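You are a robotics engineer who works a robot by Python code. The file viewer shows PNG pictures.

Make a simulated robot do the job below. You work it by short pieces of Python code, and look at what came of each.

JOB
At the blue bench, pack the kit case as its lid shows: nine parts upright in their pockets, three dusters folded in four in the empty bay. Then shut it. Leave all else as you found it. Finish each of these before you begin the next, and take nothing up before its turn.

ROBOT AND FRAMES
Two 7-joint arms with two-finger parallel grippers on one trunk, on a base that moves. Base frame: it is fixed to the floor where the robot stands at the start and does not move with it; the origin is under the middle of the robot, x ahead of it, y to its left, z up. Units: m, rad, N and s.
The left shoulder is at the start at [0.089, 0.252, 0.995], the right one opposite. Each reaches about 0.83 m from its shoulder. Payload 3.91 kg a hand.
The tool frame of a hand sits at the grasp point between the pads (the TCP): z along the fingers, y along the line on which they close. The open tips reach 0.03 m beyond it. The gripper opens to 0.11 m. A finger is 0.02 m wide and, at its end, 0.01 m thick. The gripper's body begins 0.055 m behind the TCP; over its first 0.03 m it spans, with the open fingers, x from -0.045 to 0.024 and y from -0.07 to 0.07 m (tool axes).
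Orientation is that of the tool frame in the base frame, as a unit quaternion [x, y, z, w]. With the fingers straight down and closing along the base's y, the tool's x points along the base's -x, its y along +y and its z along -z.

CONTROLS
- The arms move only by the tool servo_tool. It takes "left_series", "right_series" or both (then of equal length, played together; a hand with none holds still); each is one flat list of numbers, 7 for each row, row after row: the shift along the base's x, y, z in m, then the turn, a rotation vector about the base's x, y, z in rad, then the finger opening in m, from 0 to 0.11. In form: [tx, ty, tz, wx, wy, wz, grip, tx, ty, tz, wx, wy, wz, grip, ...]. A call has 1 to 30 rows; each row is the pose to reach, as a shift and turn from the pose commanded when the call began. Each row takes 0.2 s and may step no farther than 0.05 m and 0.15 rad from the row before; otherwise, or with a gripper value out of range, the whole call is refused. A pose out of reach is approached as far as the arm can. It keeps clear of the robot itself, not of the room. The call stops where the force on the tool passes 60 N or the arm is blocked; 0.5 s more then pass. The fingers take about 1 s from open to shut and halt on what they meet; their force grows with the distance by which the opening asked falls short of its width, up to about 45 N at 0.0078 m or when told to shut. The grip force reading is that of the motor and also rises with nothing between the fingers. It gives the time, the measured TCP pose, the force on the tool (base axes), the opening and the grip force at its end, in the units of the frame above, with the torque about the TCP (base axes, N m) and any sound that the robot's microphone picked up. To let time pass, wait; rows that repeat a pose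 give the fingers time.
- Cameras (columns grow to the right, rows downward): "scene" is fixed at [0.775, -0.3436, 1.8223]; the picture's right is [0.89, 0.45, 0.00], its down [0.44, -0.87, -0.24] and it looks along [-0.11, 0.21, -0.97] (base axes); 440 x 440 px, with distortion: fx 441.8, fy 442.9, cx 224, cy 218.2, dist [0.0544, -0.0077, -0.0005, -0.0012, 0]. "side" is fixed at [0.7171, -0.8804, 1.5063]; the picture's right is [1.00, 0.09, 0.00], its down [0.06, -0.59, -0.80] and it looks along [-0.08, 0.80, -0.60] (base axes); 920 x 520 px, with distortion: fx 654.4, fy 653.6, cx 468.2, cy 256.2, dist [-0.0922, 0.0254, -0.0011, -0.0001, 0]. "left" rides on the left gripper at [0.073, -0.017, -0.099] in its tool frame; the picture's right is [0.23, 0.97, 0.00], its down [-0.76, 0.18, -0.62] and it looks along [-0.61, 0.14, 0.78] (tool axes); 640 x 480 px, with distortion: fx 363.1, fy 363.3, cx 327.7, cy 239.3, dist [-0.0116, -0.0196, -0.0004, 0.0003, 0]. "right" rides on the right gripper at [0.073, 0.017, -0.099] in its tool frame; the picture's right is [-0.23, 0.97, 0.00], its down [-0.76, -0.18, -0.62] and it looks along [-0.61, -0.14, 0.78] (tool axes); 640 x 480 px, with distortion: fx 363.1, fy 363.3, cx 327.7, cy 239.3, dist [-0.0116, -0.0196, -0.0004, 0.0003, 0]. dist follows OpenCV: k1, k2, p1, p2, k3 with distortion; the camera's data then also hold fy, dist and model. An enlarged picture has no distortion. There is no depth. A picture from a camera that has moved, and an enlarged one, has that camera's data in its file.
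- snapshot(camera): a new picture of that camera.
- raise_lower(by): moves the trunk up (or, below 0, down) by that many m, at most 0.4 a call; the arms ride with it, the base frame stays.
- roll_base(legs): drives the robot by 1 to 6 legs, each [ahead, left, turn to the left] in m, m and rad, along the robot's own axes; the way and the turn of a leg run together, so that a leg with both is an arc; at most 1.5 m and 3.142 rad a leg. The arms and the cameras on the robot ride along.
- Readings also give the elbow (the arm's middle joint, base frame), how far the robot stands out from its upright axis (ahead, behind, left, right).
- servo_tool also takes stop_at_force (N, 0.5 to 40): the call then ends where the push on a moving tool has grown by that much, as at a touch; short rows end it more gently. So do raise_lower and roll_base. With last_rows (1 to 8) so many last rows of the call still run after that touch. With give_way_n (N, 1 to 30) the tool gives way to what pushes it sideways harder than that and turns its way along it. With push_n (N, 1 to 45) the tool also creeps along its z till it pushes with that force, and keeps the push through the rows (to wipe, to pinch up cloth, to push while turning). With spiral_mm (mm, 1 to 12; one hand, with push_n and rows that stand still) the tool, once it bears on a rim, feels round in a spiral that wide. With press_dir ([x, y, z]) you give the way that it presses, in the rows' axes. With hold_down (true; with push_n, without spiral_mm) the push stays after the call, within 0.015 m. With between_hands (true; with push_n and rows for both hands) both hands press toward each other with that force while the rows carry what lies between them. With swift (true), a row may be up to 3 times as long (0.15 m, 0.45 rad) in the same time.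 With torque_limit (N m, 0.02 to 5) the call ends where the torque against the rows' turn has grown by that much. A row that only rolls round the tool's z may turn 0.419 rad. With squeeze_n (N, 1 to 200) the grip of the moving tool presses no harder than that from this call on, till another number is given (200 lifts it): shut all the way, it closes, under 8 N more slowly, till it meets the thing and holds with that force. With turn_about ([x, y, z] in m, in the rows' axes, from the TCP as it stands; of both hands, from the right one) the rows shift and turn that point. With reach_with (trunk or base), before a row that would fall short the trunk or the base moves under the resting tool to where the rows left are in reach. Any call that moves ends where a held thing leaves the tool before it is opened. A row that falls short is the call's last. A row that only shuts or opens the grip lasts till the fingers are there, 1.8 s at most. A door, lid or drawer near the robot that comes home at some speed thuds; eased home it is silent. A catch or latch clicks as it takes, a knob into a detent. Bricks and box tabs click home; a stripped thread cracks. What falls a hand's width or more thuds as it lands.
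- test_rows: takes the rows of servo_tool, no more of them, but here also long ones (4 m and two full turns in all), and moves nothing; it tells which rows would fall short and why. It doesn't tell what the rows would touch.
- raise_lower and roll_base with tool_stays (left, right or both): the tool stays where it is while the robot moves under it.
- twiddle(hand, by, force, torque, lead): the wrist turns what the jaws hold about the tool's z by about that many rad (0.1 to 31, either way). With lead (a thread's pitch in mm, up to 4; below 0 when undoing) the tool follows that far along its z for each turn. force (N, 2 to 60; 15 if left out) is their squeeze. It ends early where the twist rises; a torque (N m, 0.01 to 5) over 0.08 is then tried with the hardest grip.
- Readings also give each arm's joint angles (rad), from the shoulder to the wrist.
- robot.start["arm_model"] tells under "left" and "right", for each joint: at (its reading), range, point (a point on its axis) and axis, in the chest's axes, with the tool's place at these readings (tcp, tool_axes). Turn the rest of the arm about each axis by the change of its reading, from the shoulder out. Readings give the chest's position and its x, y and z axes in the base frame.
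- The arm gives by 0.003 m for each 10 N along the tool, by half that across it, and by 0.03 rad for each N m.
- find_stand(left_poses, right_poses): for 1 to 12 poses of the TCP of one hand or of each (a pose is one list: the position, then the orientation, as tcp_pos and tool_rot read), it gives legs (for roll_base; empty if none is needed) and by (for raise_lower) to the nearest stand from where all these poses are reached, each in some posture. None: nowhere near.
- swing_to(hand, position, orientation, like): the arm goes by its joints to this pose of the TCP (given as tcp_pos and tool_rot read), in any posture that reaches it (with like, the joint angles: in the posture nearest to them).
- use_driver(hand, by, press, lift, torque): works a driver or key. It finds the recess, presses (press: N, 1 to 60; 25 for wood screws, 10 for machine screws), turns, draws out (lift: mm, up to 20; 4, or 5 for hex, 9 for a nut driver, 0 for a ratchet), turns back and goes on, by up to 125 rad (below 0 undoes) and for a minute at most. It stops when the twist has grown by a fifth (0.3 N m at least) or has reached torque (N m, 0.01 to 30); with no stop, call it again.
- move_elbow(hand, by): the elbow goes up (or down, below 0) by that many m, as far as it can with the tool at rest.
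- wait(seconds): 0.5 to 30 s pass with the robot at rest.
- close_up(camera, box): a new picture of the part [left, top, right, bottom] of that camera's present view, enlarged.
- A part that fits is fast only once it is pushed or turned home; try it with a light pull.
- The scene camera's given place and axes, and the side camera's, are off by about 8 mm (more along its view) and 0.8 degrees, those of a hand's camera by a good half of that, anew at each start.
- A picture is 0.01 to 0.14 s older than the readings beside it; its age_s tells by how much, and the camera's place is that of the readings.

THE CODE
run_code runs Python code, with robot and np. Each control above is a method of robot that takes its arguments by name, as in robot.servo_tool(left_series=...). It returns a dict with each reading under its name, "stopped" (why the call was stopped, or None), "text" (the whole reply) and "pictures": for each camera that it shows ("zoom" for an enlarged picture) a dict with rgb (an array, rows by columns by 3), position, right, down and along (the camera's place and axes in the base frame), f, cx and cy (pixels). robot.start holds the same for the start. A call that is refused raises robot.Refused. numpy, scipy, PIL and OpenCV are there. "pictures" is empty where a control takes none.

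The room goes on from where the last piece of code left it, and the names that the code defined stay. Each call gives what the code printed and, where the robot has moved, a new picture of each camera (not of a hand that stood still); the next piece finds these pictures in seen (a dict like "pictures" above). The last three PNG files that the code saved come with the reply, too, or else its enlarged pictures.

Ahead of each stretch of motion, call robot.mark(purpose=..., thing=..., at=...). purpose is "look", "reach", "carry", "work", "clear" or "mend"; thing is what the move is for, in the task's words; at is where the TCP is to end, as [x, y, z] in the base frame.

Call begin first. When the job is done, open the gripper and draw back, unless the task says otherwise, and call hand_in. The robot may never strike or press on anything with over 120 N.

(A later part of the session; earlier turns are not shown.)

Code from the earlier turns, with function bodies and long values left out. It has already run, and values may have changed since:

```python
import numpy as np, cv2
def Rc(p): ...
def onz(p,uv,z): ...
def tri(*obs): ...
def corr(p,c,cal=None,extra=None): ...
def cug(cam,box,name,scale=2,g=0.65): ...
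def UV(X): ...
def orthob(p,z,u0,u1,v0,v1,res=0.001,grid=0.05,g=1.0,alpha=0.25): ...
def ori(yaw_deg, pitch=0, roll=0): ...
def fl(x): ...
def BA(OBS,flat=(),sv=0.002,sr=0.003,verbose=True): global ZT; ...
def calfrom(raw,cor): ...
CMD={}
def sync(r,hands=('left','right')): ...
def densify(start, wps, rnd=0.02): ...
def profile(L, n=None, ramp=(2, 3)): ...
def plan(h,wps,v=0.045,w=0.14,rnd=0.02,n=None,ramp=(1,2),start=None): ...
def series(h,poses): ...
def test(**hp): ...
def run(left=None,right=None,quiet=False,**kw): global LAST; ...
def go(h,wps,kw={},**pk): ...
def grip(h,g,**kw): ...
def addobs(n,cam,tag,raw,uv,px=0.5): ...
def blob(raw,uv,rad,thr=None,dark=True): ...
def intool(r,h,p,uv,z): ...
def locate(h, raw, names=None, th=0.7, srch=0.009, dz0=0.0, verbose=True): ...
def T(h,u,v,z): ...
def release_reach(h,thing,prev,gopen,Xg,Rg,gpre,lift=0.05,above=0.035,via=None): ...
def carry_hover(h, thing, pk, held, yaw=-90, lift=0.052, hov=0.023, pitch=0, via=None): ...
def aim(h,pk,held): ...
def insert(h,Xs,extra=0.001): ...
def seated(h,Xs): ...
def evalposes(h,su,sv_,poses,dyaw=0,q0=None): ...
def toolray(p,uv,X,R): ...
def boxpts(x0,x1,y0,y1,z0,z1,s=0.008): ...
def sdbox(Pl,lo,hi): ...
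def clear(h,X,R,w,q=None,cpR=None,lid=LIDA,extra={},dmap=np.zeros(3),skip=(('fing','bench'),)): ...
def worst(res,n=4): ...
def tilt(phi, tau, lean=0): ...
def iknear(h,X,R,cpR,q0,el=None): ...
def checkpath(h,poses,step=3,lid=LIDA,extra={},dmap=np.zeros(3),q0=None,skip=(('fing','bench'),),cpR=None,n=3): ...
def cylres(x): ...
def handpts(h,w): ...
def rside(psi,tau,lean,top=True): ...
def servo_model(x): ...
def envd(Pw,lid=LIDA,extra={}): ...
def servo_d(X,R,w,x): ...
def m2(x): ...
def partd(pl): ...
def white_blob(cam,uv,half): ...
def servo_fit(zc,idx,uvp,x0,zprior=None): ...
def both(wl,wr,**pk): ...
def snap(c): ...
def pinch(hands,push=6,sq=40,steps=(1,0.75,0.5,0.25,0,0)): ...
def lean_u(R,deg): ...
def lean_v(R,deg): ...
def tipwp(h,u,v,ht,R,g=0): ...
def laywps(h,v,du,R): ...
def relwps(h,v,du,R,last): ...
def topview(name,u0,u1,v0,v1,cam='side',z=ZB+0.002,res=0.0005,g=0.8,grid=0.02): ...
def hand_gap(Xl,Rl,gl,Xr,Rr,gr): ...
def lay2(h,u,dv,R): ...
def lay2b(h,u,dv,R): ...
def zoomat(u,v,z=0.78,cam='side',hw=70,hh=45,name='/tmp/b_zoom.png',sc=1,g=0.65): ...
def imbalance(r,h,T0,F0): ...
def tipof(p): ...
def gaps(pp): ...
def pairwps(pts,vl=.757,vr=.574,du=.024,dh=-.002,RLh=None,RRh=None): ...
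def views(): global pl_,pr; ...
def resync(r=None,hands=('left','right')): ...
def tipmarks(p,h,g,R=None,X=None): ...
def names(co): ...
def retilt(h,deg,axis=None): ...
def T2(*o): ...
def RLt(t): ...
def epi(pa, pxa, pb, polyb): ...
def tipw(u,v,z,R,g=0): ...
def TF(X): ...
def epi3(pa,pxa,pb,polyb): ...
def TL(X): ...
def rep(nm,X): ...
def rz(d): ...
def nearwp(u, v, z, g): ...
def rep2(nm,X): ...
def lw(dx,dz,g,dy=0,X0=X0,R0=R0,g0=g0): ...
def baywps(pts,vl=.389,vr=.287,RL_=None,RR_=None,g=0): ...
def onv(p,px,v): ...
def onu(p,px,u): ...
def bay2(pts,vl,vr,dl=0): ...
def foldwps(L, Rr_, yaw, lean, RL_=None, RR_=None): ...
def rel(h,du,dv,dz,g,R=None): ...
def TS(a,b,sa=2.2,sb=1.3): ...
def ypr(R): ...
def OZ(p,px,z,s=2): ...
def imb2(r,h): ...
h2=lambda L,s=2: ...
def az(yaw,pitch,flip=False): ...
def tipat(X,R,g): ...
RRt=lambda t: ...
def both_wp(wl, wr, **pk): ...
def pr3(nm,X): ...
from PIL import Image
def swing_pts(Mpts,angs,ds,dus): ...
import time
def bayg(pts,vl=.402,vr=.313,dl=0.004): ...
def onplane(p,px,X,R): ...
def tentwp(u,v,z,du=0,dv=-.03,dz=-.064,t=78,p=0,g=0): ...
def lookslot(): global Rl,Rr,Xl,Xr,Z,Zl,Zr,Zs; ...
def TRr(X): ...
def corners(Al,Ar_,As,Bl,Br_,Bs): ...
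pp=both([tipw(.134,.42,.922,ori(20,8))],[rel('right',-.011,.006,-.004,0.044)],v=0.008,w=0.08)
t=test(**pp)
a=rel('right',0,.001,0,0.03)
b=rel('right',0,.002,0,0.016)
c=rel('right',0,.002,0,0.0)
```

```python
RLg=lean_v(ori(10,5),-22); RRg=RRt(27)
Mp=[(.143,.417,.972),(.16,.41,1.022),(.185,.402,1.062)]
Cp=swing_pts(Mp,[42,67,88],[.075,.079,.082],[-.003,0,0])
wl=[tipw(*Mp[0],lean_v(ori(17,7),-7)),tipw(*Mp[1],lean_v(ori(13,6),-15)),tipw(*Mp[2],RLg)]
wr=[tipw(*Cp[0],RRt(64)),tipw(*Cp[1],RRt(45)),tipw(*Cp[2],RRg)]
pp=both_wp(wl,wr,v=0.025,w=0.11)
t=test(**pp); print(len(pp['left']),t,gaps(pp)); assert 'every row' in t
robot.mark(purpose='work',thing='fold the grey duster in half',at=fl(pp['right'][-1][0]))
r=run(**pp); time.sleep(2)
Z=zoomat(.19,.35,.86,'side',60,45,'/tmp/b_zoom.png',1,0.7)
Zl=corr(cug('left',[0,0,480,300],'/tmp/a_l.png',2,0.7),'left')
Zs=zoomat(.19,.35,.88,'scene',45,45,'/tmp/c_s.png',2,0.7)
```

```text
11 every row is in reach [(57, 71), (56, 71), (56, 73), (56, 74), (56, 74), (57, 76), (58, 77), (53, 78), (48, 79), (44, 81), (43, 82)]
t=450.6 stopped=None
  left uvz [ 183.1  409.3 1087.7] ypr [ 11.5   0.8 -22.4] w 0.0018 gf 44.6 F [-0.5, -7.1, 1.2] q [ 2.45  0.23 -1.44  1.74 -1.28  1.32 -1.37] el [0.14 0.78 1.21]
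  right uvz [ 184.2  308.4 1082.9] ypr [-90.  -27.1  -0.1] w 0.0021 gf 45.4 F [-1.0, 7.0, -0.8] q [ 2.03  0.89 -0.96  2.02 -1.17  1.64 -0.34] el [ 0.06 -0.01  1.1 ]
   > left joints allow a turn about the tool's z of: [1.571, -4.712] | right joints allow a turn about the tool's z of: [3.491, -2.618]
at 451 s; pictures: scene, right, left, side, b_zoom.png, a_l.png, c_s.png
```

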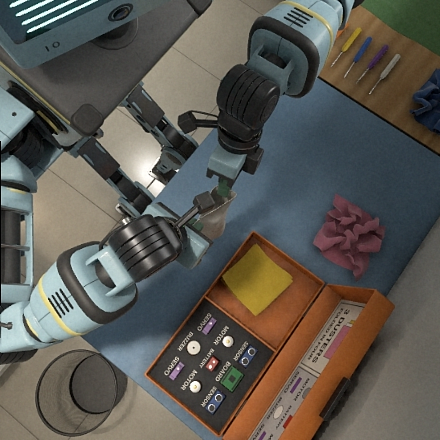

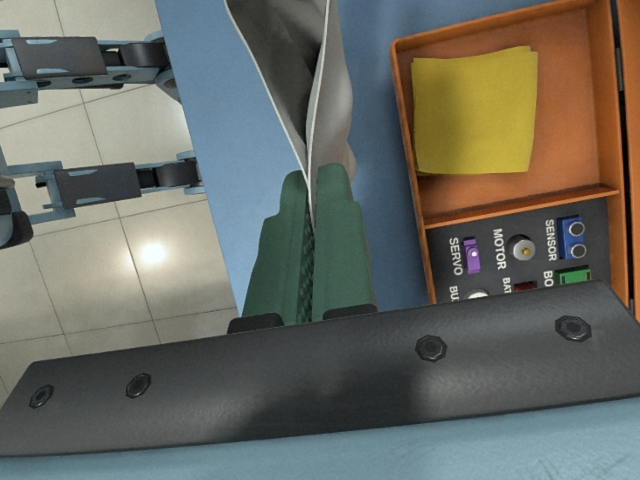

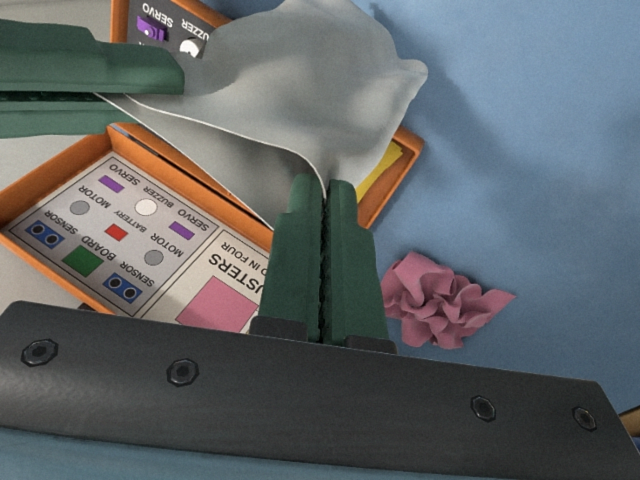

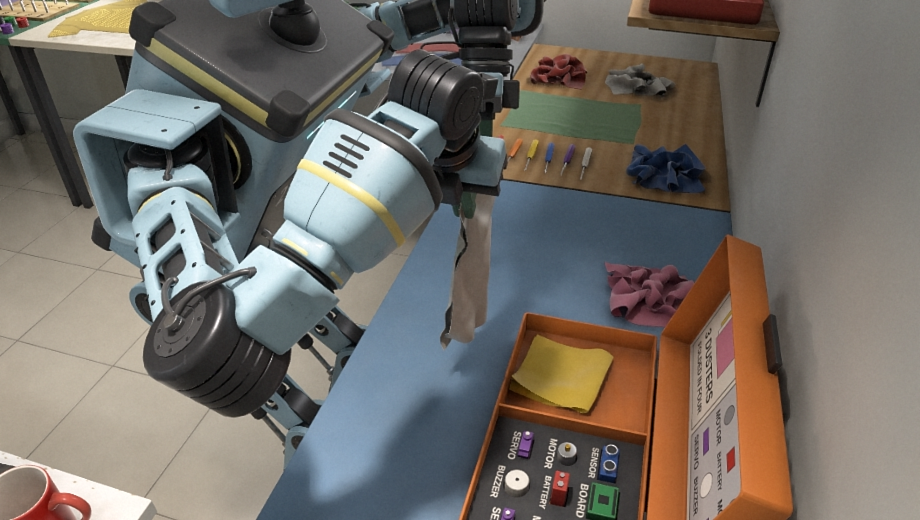

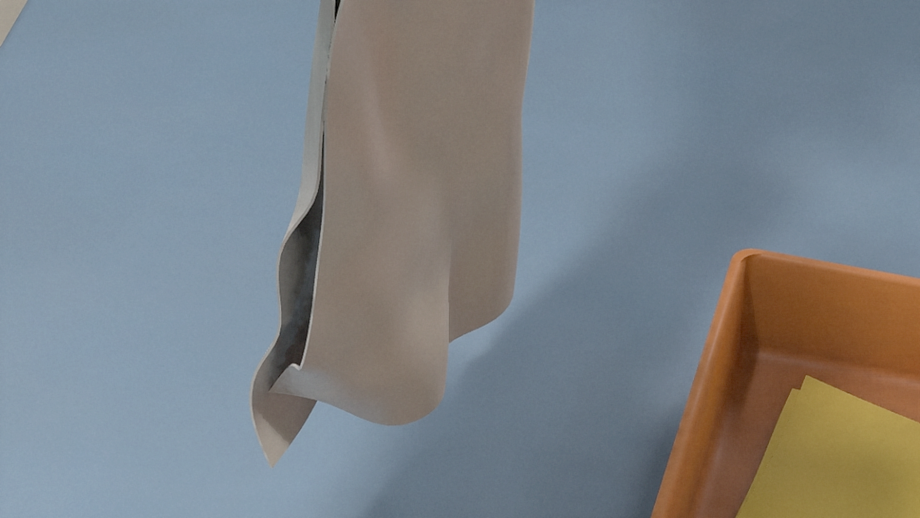

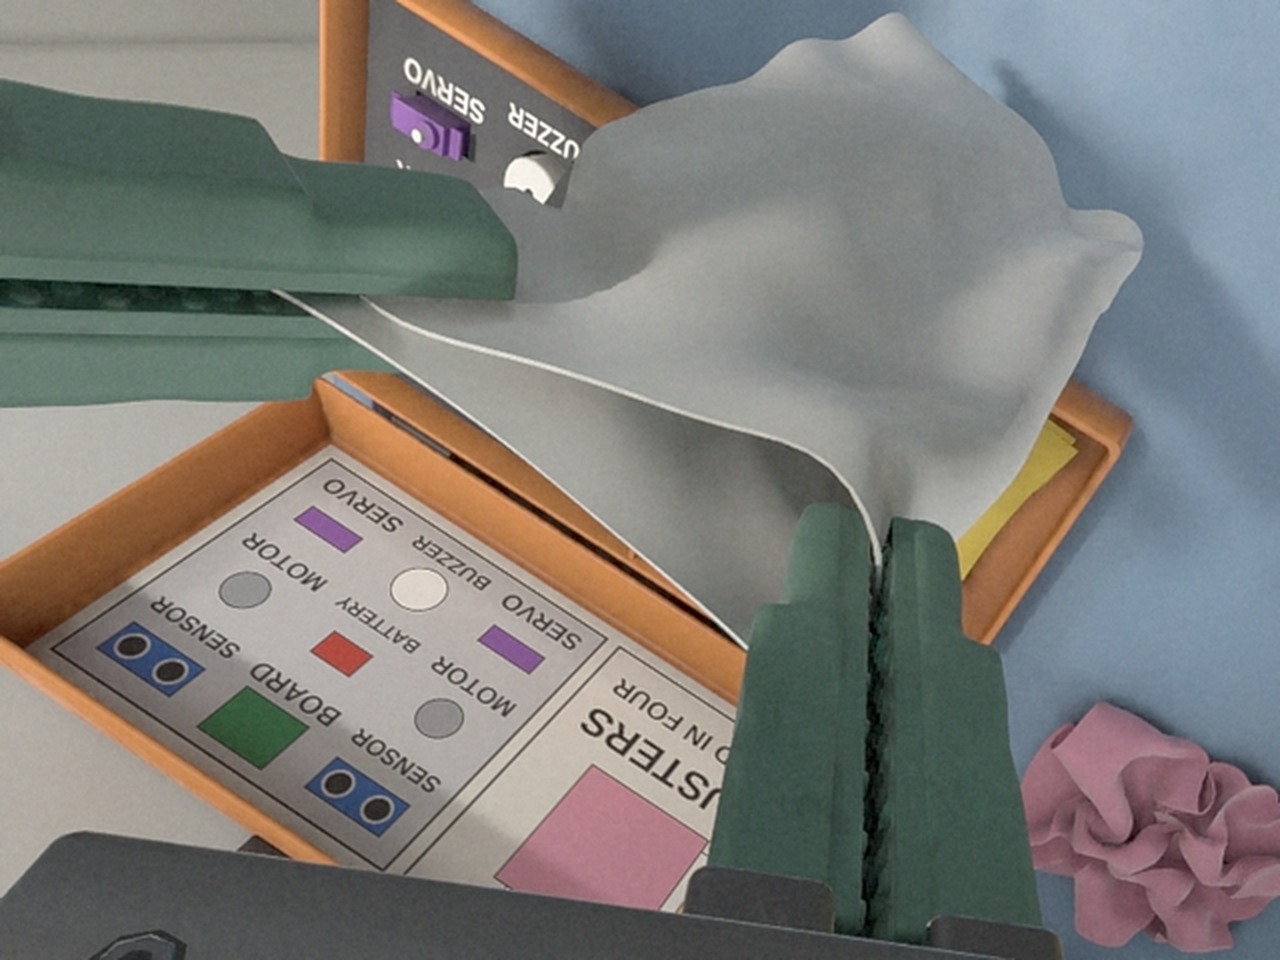

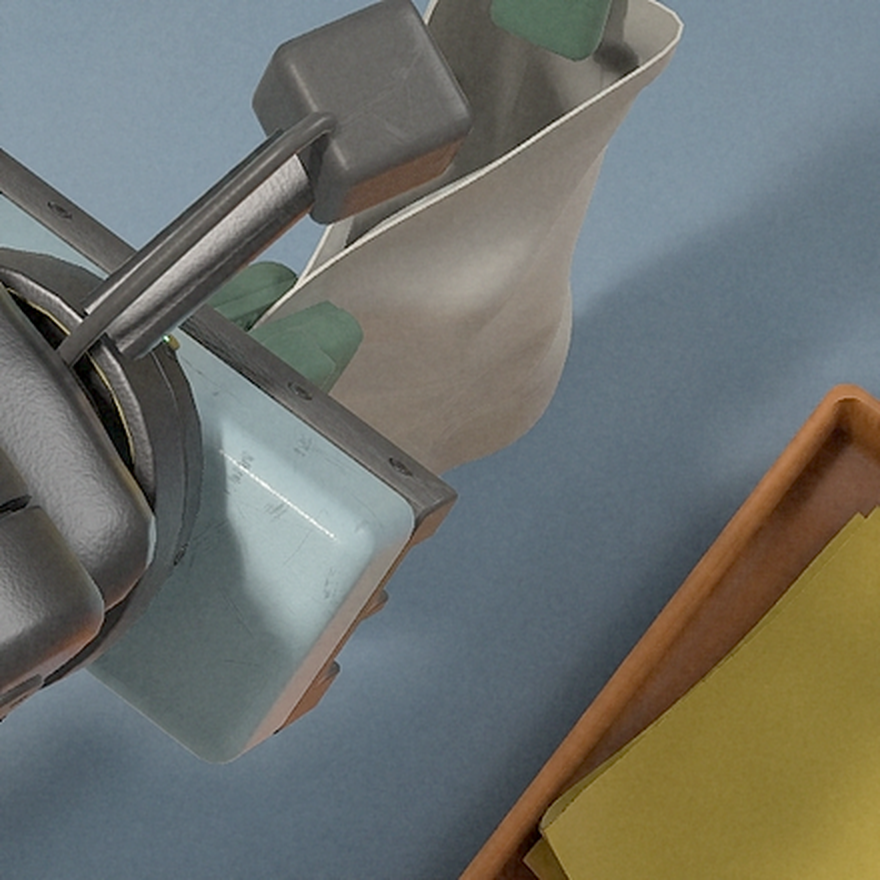

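```python
for px in h2([(895,15),(800,42),(1142,240),(1045,135)]):
    for nm,q in (('Bc',(272,467)),('Bedge',(252,392)),('Ac',(270,390)),('spine',(505,310))):
        X,e=tri((Z,q),(Zl,px))
        if e[0]<0.004: print(px,nm,np.round(UV(X)*1000),e)
for nm,q in (('Bc',(272,467)),('Alow',(395,425)),('spine',(505,310))):
    print(nm,[np.round(UV(onz(Z,q,z))*1000) for z in (.825,.835)])
```

```text
(447.5, 7.5) Bc [156. 290. 834.] [0.0016, 0.0016]
(447.5, 7.5) Bedge [152. 297. 853.] [0.0003, 0.0003]
(447.5, 7.5) Ac [154. 297. 853.] [0.0019, 0.0019]
(400.0, 21.0) Bc [168. 270. 857.] [0.0034, 0.0034]
(400.0, 21.0) Ac [165. 278. 874.] [0.0028, 0.0028]
Bc [array([155., 299., 825.]), array([158., 290., 835.])]
Alow [array([181., 322., 825.]), array([183., 312., 835.])]
spine [array([197., 371., 825.]), array([199., 360., 835.])]
at 451 s; pictures: none, as the robot has not moved
```

```python
RLg=lean_v(ori(-6,5),-22)
wl,wr=bayg([(.203,.236),(.30,.214),(.375,.179),(.413,.141)],.398,.315,0.004)
pp=both(wl,wr,v=0.022)
print(len(pp['left']),gaps(pp)[::3]); t=test(**pp); print(t); assert 'every row' in t
checkpath('left',pp['left'],20,n=2)
robot.mark(purpose='carry',thing='grey duster into the bay',at=fl(pp['right'][-1][0]))
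r=run(**pp)
time.sleep(1.5)
Z=zoomat(.32,.34,.82,'side',80,60,'/tmp/b_zoom.png',1,0.7)
Zs=zoomat(.32,.34,.80,'scene',55,55,'/tmp/c_s.png',2,0.7)
im=orthob(Zs,0.788,.23,.47,.22,.45,res=0.0004,grid=0.02,g=1.0,alpha=0.2); Image.fromarray(im).save('/tmp/d_o.png')
```

```text
15 [(44, 82), (43, 83), (43, 83), (43, 83), (42, 83)]
every row is in reach
0 [ 187.  411. 1073.] e0.000 m0.54 el [0.14 0.78 1.2 ] [('elbow-shelf', 149), ('upper-shelf', 154)]
14 [411. 408. 940.] e0.000 m0.31 el [0.16 0.68 1.1 ] [('body-lid', 56), ('fing-lid', 67)]
t=454.6 stopped=None
  left uvz [410.7 404.1 940.9] ypr [ -3.2   7.1 -22.7] w 0.0021 gf 45.2 F [-0.3, -9.4, 1.0] q [ 2.12 -0.09 -1.52  0.7  -1.37  1.26 -2.46] el [0.16 0.68 1.1 ]
  right uvz [411.7 306.3 933.1] ypr [-89.9 -27.5  -0.4] w 0.0021 gf 45.0 F [-1.0, 9.4, -0.1] q [ 1.91  0.48 -1.12  1.03 -1.48  1.56 -1.05] el [0.13 0.1  1.05]
   > left joints allow a turn about the tool's z of: [0.524, -5.585] | right joints allow a turn about the tool's z of: [4.014, -1.92]
at 455 s; pictures: scene, right, left, side, b_zoom.png, c_s.png, d_o.png
```

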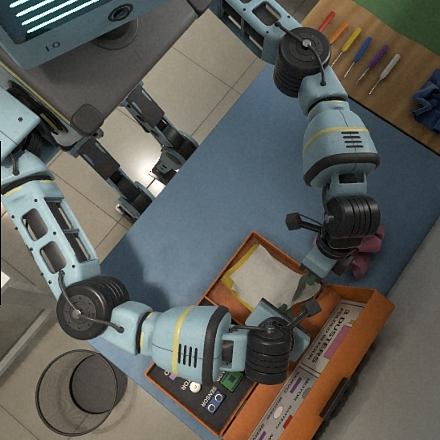

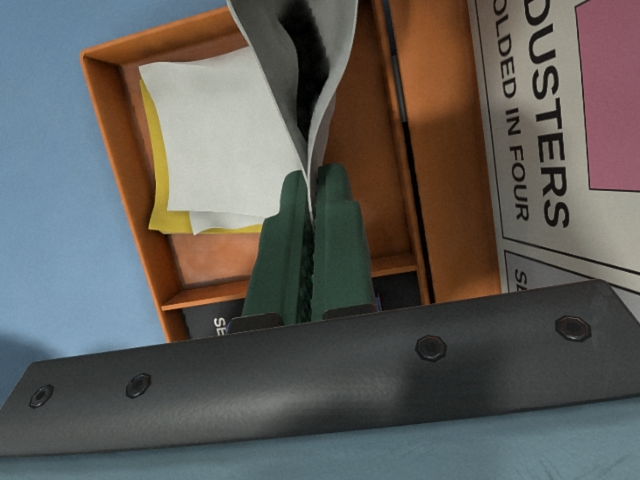

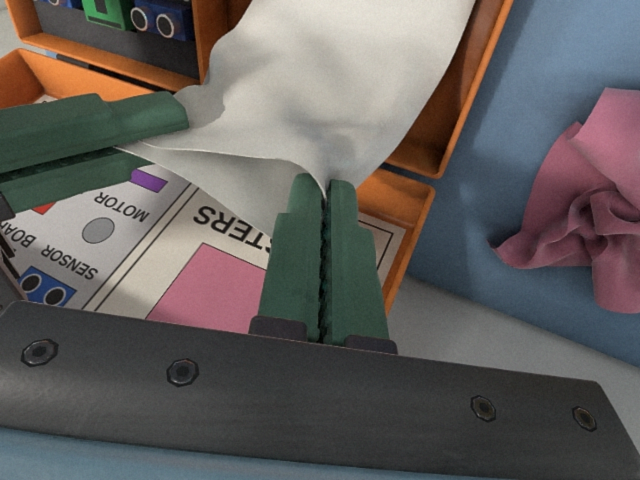

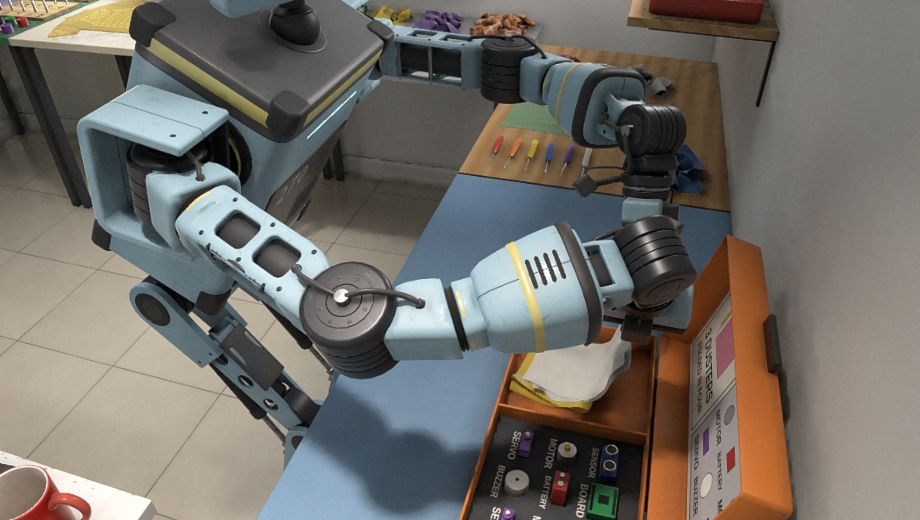

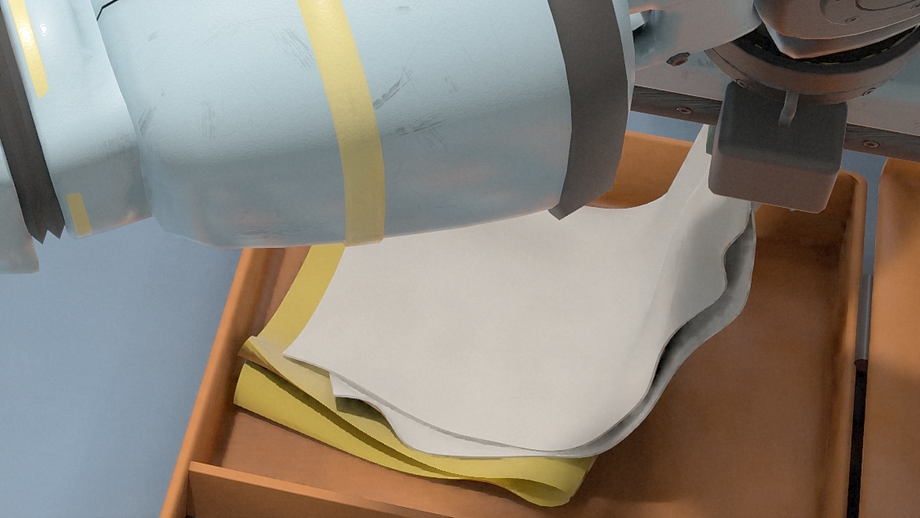

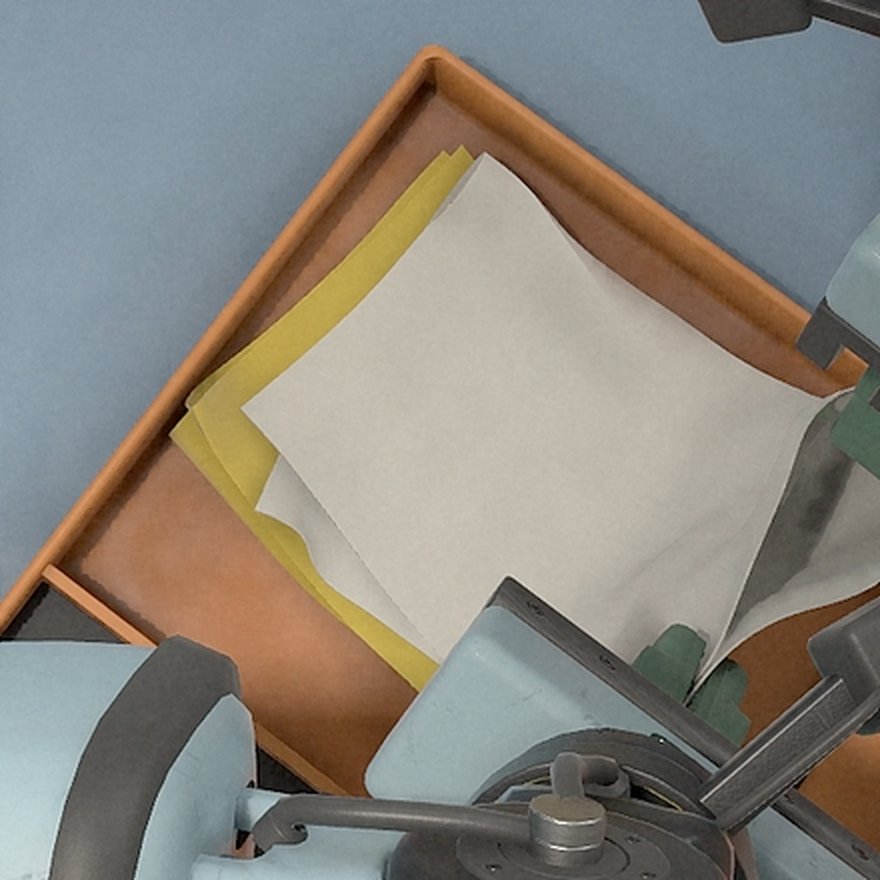

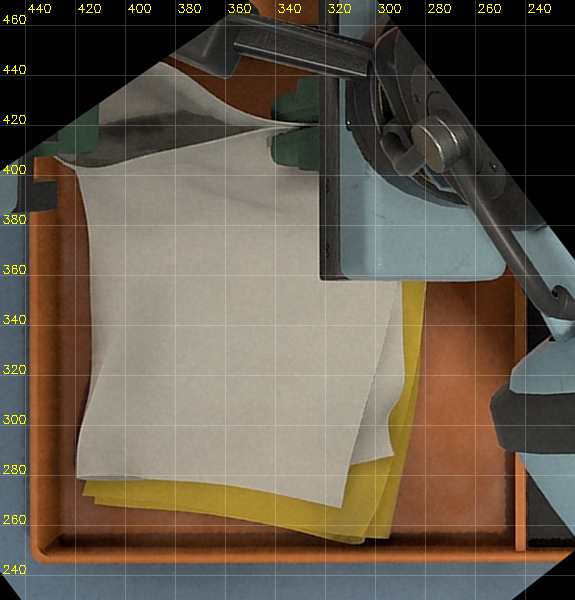

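```python
RLg=lean_v(ori(2,5),-22)
L_=[(.40,.400,.897),(.36,.402,.873),(.32,.404,.842),(.296,.404,.811)]
R_=[(.40,.319,.892),(.36,.322,.868),(.321,.324,.837),(.298,.324,.806)]
wl,wr=foldwps(L_,R_,[0,0,0,0],[3,9,15,20],RLg,RRg)
pp=both(wl,wr,v=0.018)
print(len(pp['left']),gaps(pp)[::2]); t=test(**pp); print(t); assert 'every row' in t
checkpath('left',pp['left'],3,n=2); checkpath('right',pp['right'],3,n=2)
robot.mark(purpose='work',thing='fold the grey duster in four',at=fl(pp['right'][-1][0]))
r=run(**pp); time.sleep(1)
Z=zoomat(.32,.34,.80,'side',80,60,'/tmp/b_zoom.png',1,0.7)
Zs=zoomat(.32,.34,.80,'scene',55,55,'/tmp/c_s.png',2,0.7)
```

```text
11 [(42, 82), (42, 80), (41, 80), (41, 80), (41, 80), (41, 80)]
every row is in reach
0 [404. 409. 931.] e0.000 m0.36 el [0.16 0.69 1.1 ] [('body-lid', 63), ('fing-lid', 70)]
3 [363. 411. 902.] e0.000 m0.51 el [0.16 0.74 1.09] [('fing-case', 72), ('fing-lid', 98)]
6 [322. 413. 873.] e0.000 m0.59 el [0.16 0.77 1.09] [('fing-case', 44), ('body-case', 103)]
9 [290. 414. 838.] e0.000 m0.61 el [0.16 0.78 1.08] [('fing-case', 19), ('body-case', 68)]
10 [286. 414. 833.] e0.000 m0.61 el [0.16 0.78 1.08] [('fing-case', 17), ('body-case', 63)]
0 [406. 305. 923.] e0.000 m0.50 el [0.13 0.09 1.04] [('body-lid', 51), ('cam-lid', 84)]
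3 [365. 309. 896.] e0.000 m0.65 el [0.09 0.05 1.01] [('fing-case', 94), ('fing-lid', 101)]
6 [325. 312. 867.] e0.000 m0.79 el [0.06 0.02 1.  ] [('fing-case', 78), ('body-case', 90)]
9 [294. 312. 833.] e0.000 m0.62 el [ 0.03 -0.    0.98] [('fing-case', 37), ('body-case', 53)]
10 [290. 312. 828.] e0.000 m0.60 el [ 0.03 -0.01  0.98] [('fing-case', 30), ('body-case', 49)]
t=457.2 stopped=None
  left uvz [285.9 410.7 835.1] ypr [  4.3  23.8 -23.9] w 0.0018 gf 44.9 F [-0.4, -6.5, 1.9] q [ 2.07  0.2  -1.83  1.69 -2.12  0.92 -1.43] el [0.16 0.78 1.08]
  right uvz [290.2 313.6 829.1] ypr [-80.3 -25.1  22.1] w 0.0021 gf 44.5 F [-0.2, 5.4, -1.2] q [ 1.56  0.88 -1.21  1.91 -1.89  1.04 -0.7 ] el [ 0.03 -0.01  0.98]
   > left joints allow a turn about the tool's z of: [2.094, -5.236] | right joints allow a turn about the tool's z of: [3.84, -2.269]
at 457 s; pictures: scene, right, left, side, b_zoom.png, c_s.png
```

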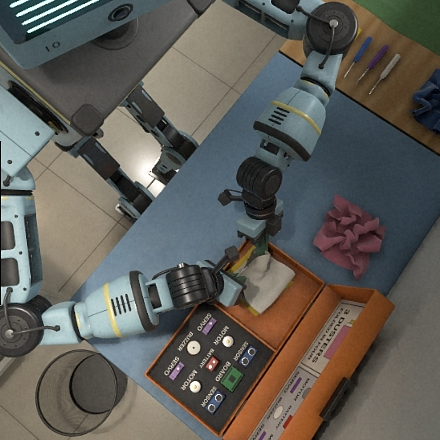

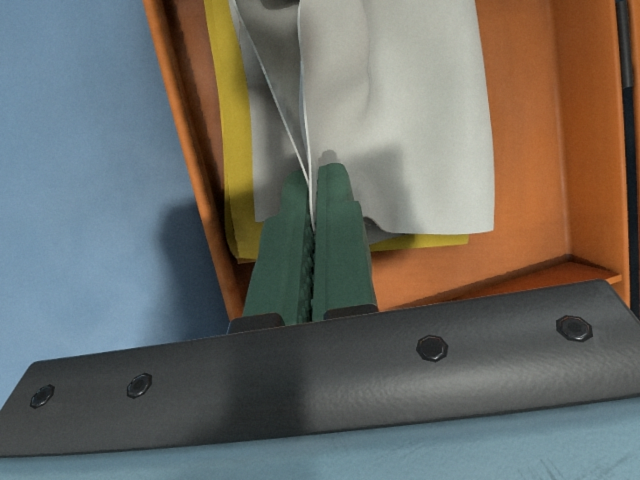

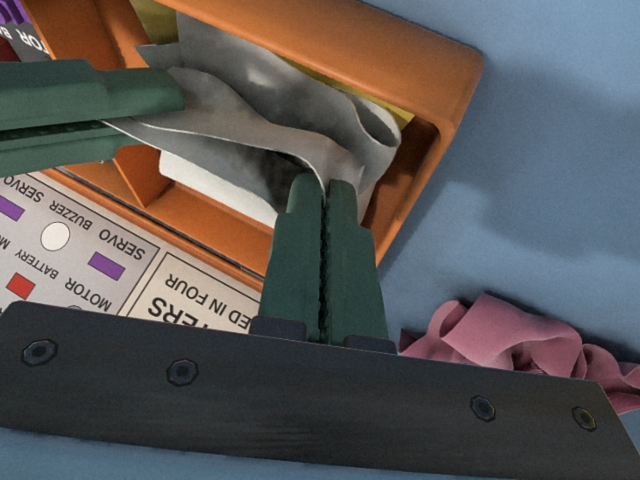

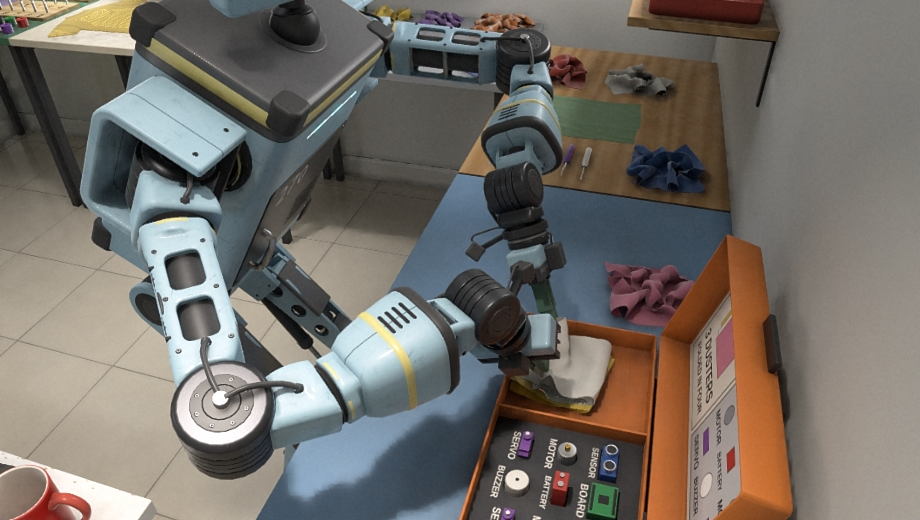

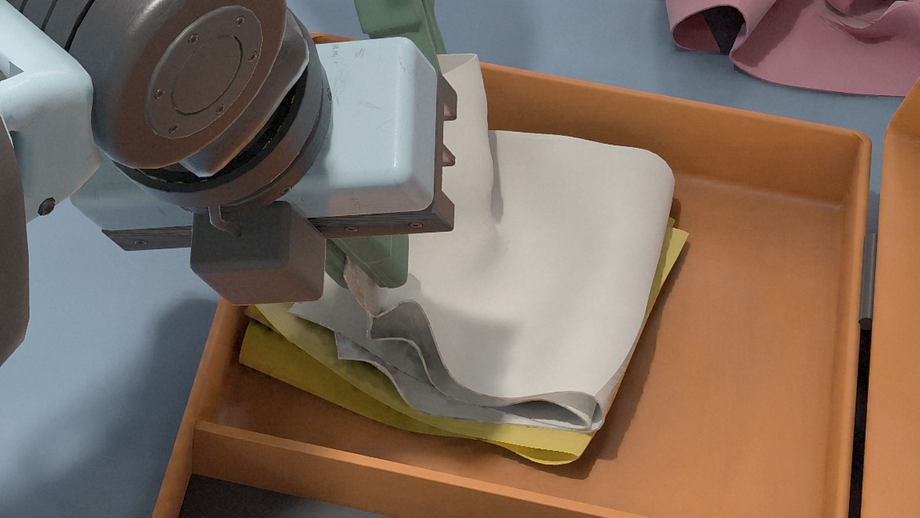

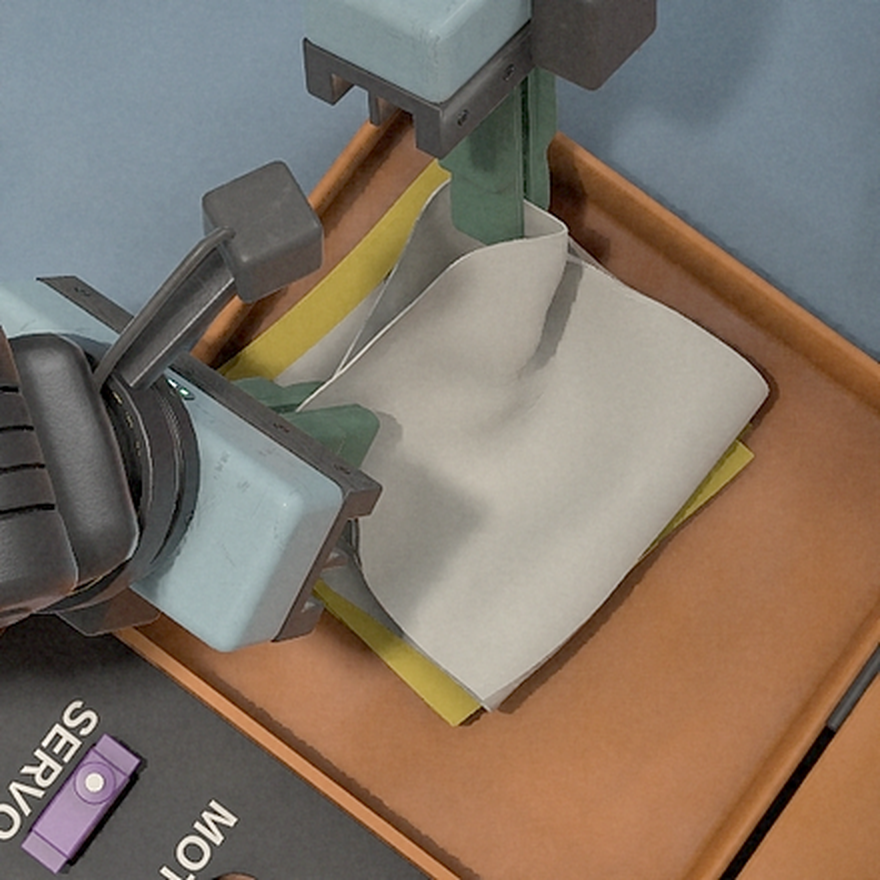

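```python
robot.mark(purpose='clear',thing='grey duster',at=fl(CMD['right'][0]+np.array([0,0,.13])))
o=dict(left=[[CMD['left'][0],CMD['left'][1],0.012]]*2,right=[[CMD['right'][0],CMD['right'][1],0.013]]*2)
wl=[rel('left',-.010,.003,.016,.012),rel('left',-.022,.017,.05,.012),rel('left',-.04,.05,.13,.02,R=lean_v(ori(2,15),-22))]
wr=[rel('right',-.010,-.004,.016,.013),rel('right',-.022,-.017,.05,.013),rel('right',-.04,-.03,.13,.02,R=lean_u(RRg,10))]
sv={h:CMD[h][2] for h in CMD}
CMD['left'][2]=.012; CMD['right'][2]=.013
p1=both(wl,wr,v=0.025,ramp=(2,2))
for h in sv: CMD[h][2]=sv[h]
pp={h:o[h]+p1[h] for h in o}
t=test(**pp); print(len(pp['left']),t); assert 'every row' in t
r=run(**pp); time.sleep(1.5)
Z=zoomat(.32,.34,.80,'side',80,60,'/tmp/b_zoom.png',1,0.7)
Zs=zoomat(.32,.34,.80,'scene',55,55,'/tmp/c_s.png',2,0.7)
```

```text
10 every row is in reach
t=461.1 stopped=None
  left uvz [248.6 463.  964.6] ypr [  7.6  13.1 -22.8] w 0.0206 gf 0.0 F [-0.4, -0.4, 0.5] q [ 2.28  0.38 -1.66  1.88 -1.66  1.12 -1.51] el [0.14 0.83 1.15]
  right uvz [253.9 281.5 959.1] ypr [-85.1 -26.8  11.3] w 0.0192 gf 0.0 F [-0.4, 0.4, -0.5] q [ 1.76  0.98 -1.05  1.99 -1.51  1.38 -0.65] el [ 0.03 -0.03  1.04]
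   > left joints allow a turn about the tool's z of: [1.396, -4.538] | right joints allow a turn about the tool's z of: [3.665, -2.269]
at 461 s; pictures: scene, right, left, side, b_zoom.png, c_s.png
```

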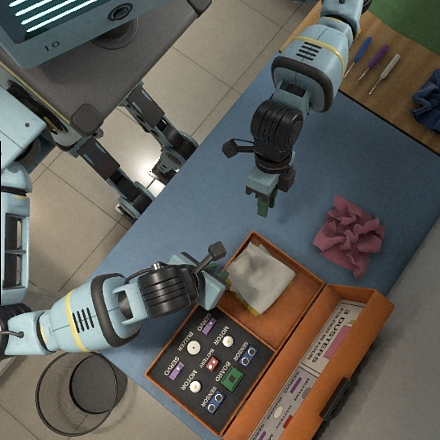

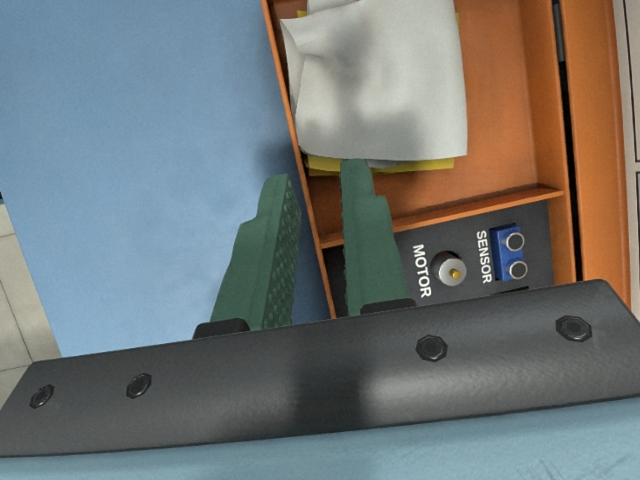

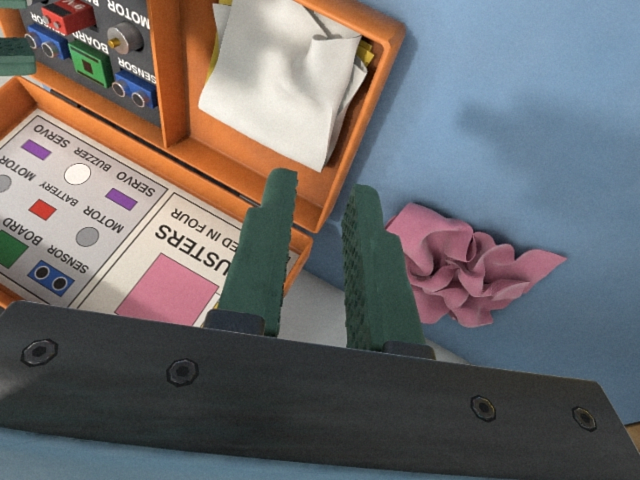

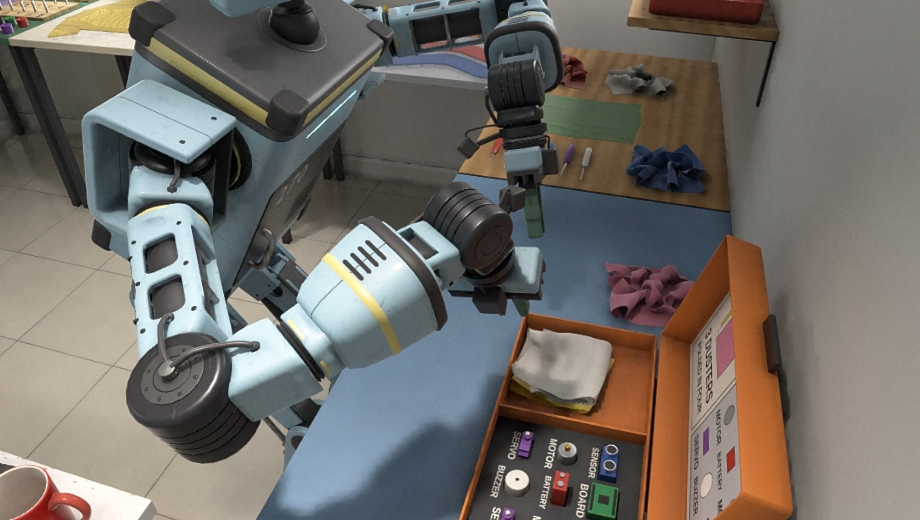

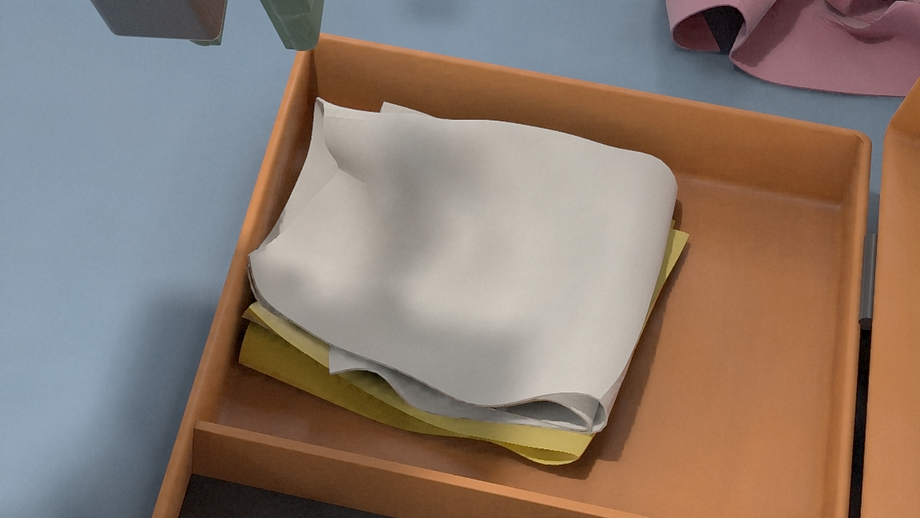

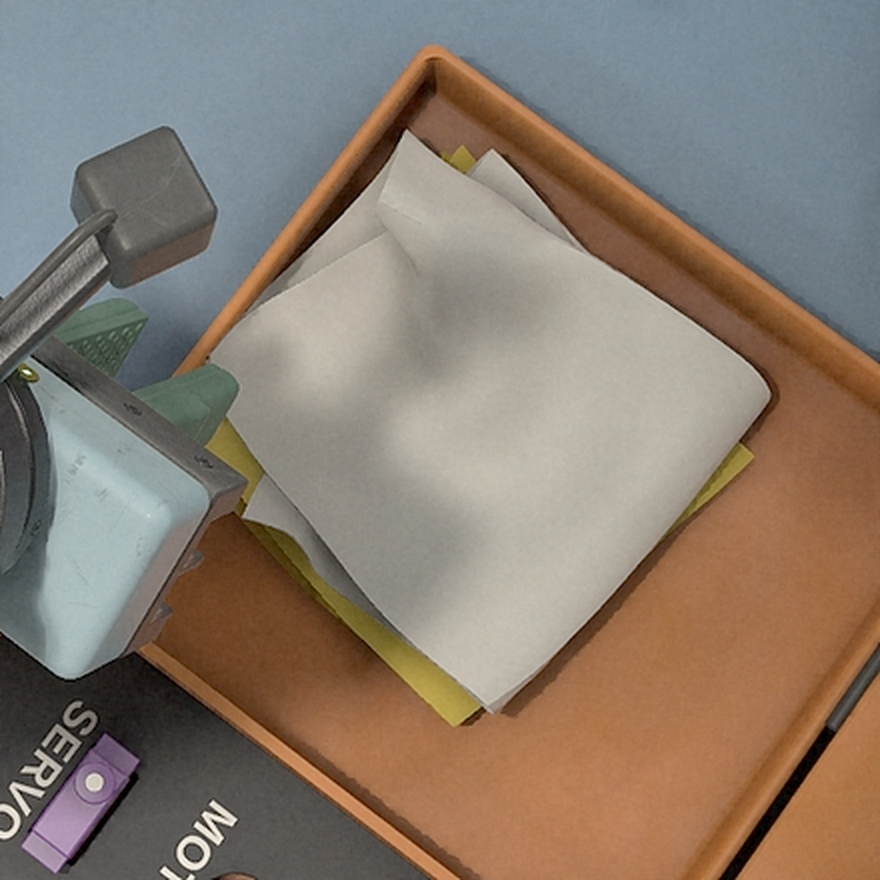

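```python
Zl=corr(cug('left',[190,0,410,165],'/tmp/a_l.png',2,1.1),'left')
Zr=corr(cug('right',[250,0,490,180],'/tmp/b_r.png',2,1.1),'right')
Z2=zoomat(.275,.35,.80,'side',40,40,'/tmp/d_side.png',1,0.9)
for n,a,b in [('top corner',(250,254),(209,358)),('A_b',(329,373),(243,517)),('M',(318,97),(407,128)),("M'",(383,101),(491,149)),('fold R',(598,400),(487,708)),('fold L',(672,168),(768,385)),('Y far R',(575,460),(455,724))]:
    print(n,T2((Z,a),(Zs,(b[0]/2,b[1]/2))))
```

```text
top corner (array([252., 318., 804.]), [0.0001, 0.0001])
A_b (array([287., 289., 786.]), [0.0003, 0.0003])
M (array([257., 410., 795.]), [0.0003, 0.0003])
M' (array([280., 421., 789.]), [0.0001, 0.0001])
fold R (array([375., 286., 803.]), [0.0005, 0.0005])
fold L (array([387., 413., 790.]), [0.0, 0.0])
Y far R (array([371., 279., 781.]), [0.0006, 0.0006])
at 461 s; pictures: a_l.png, b_r.png, d_side.png
```

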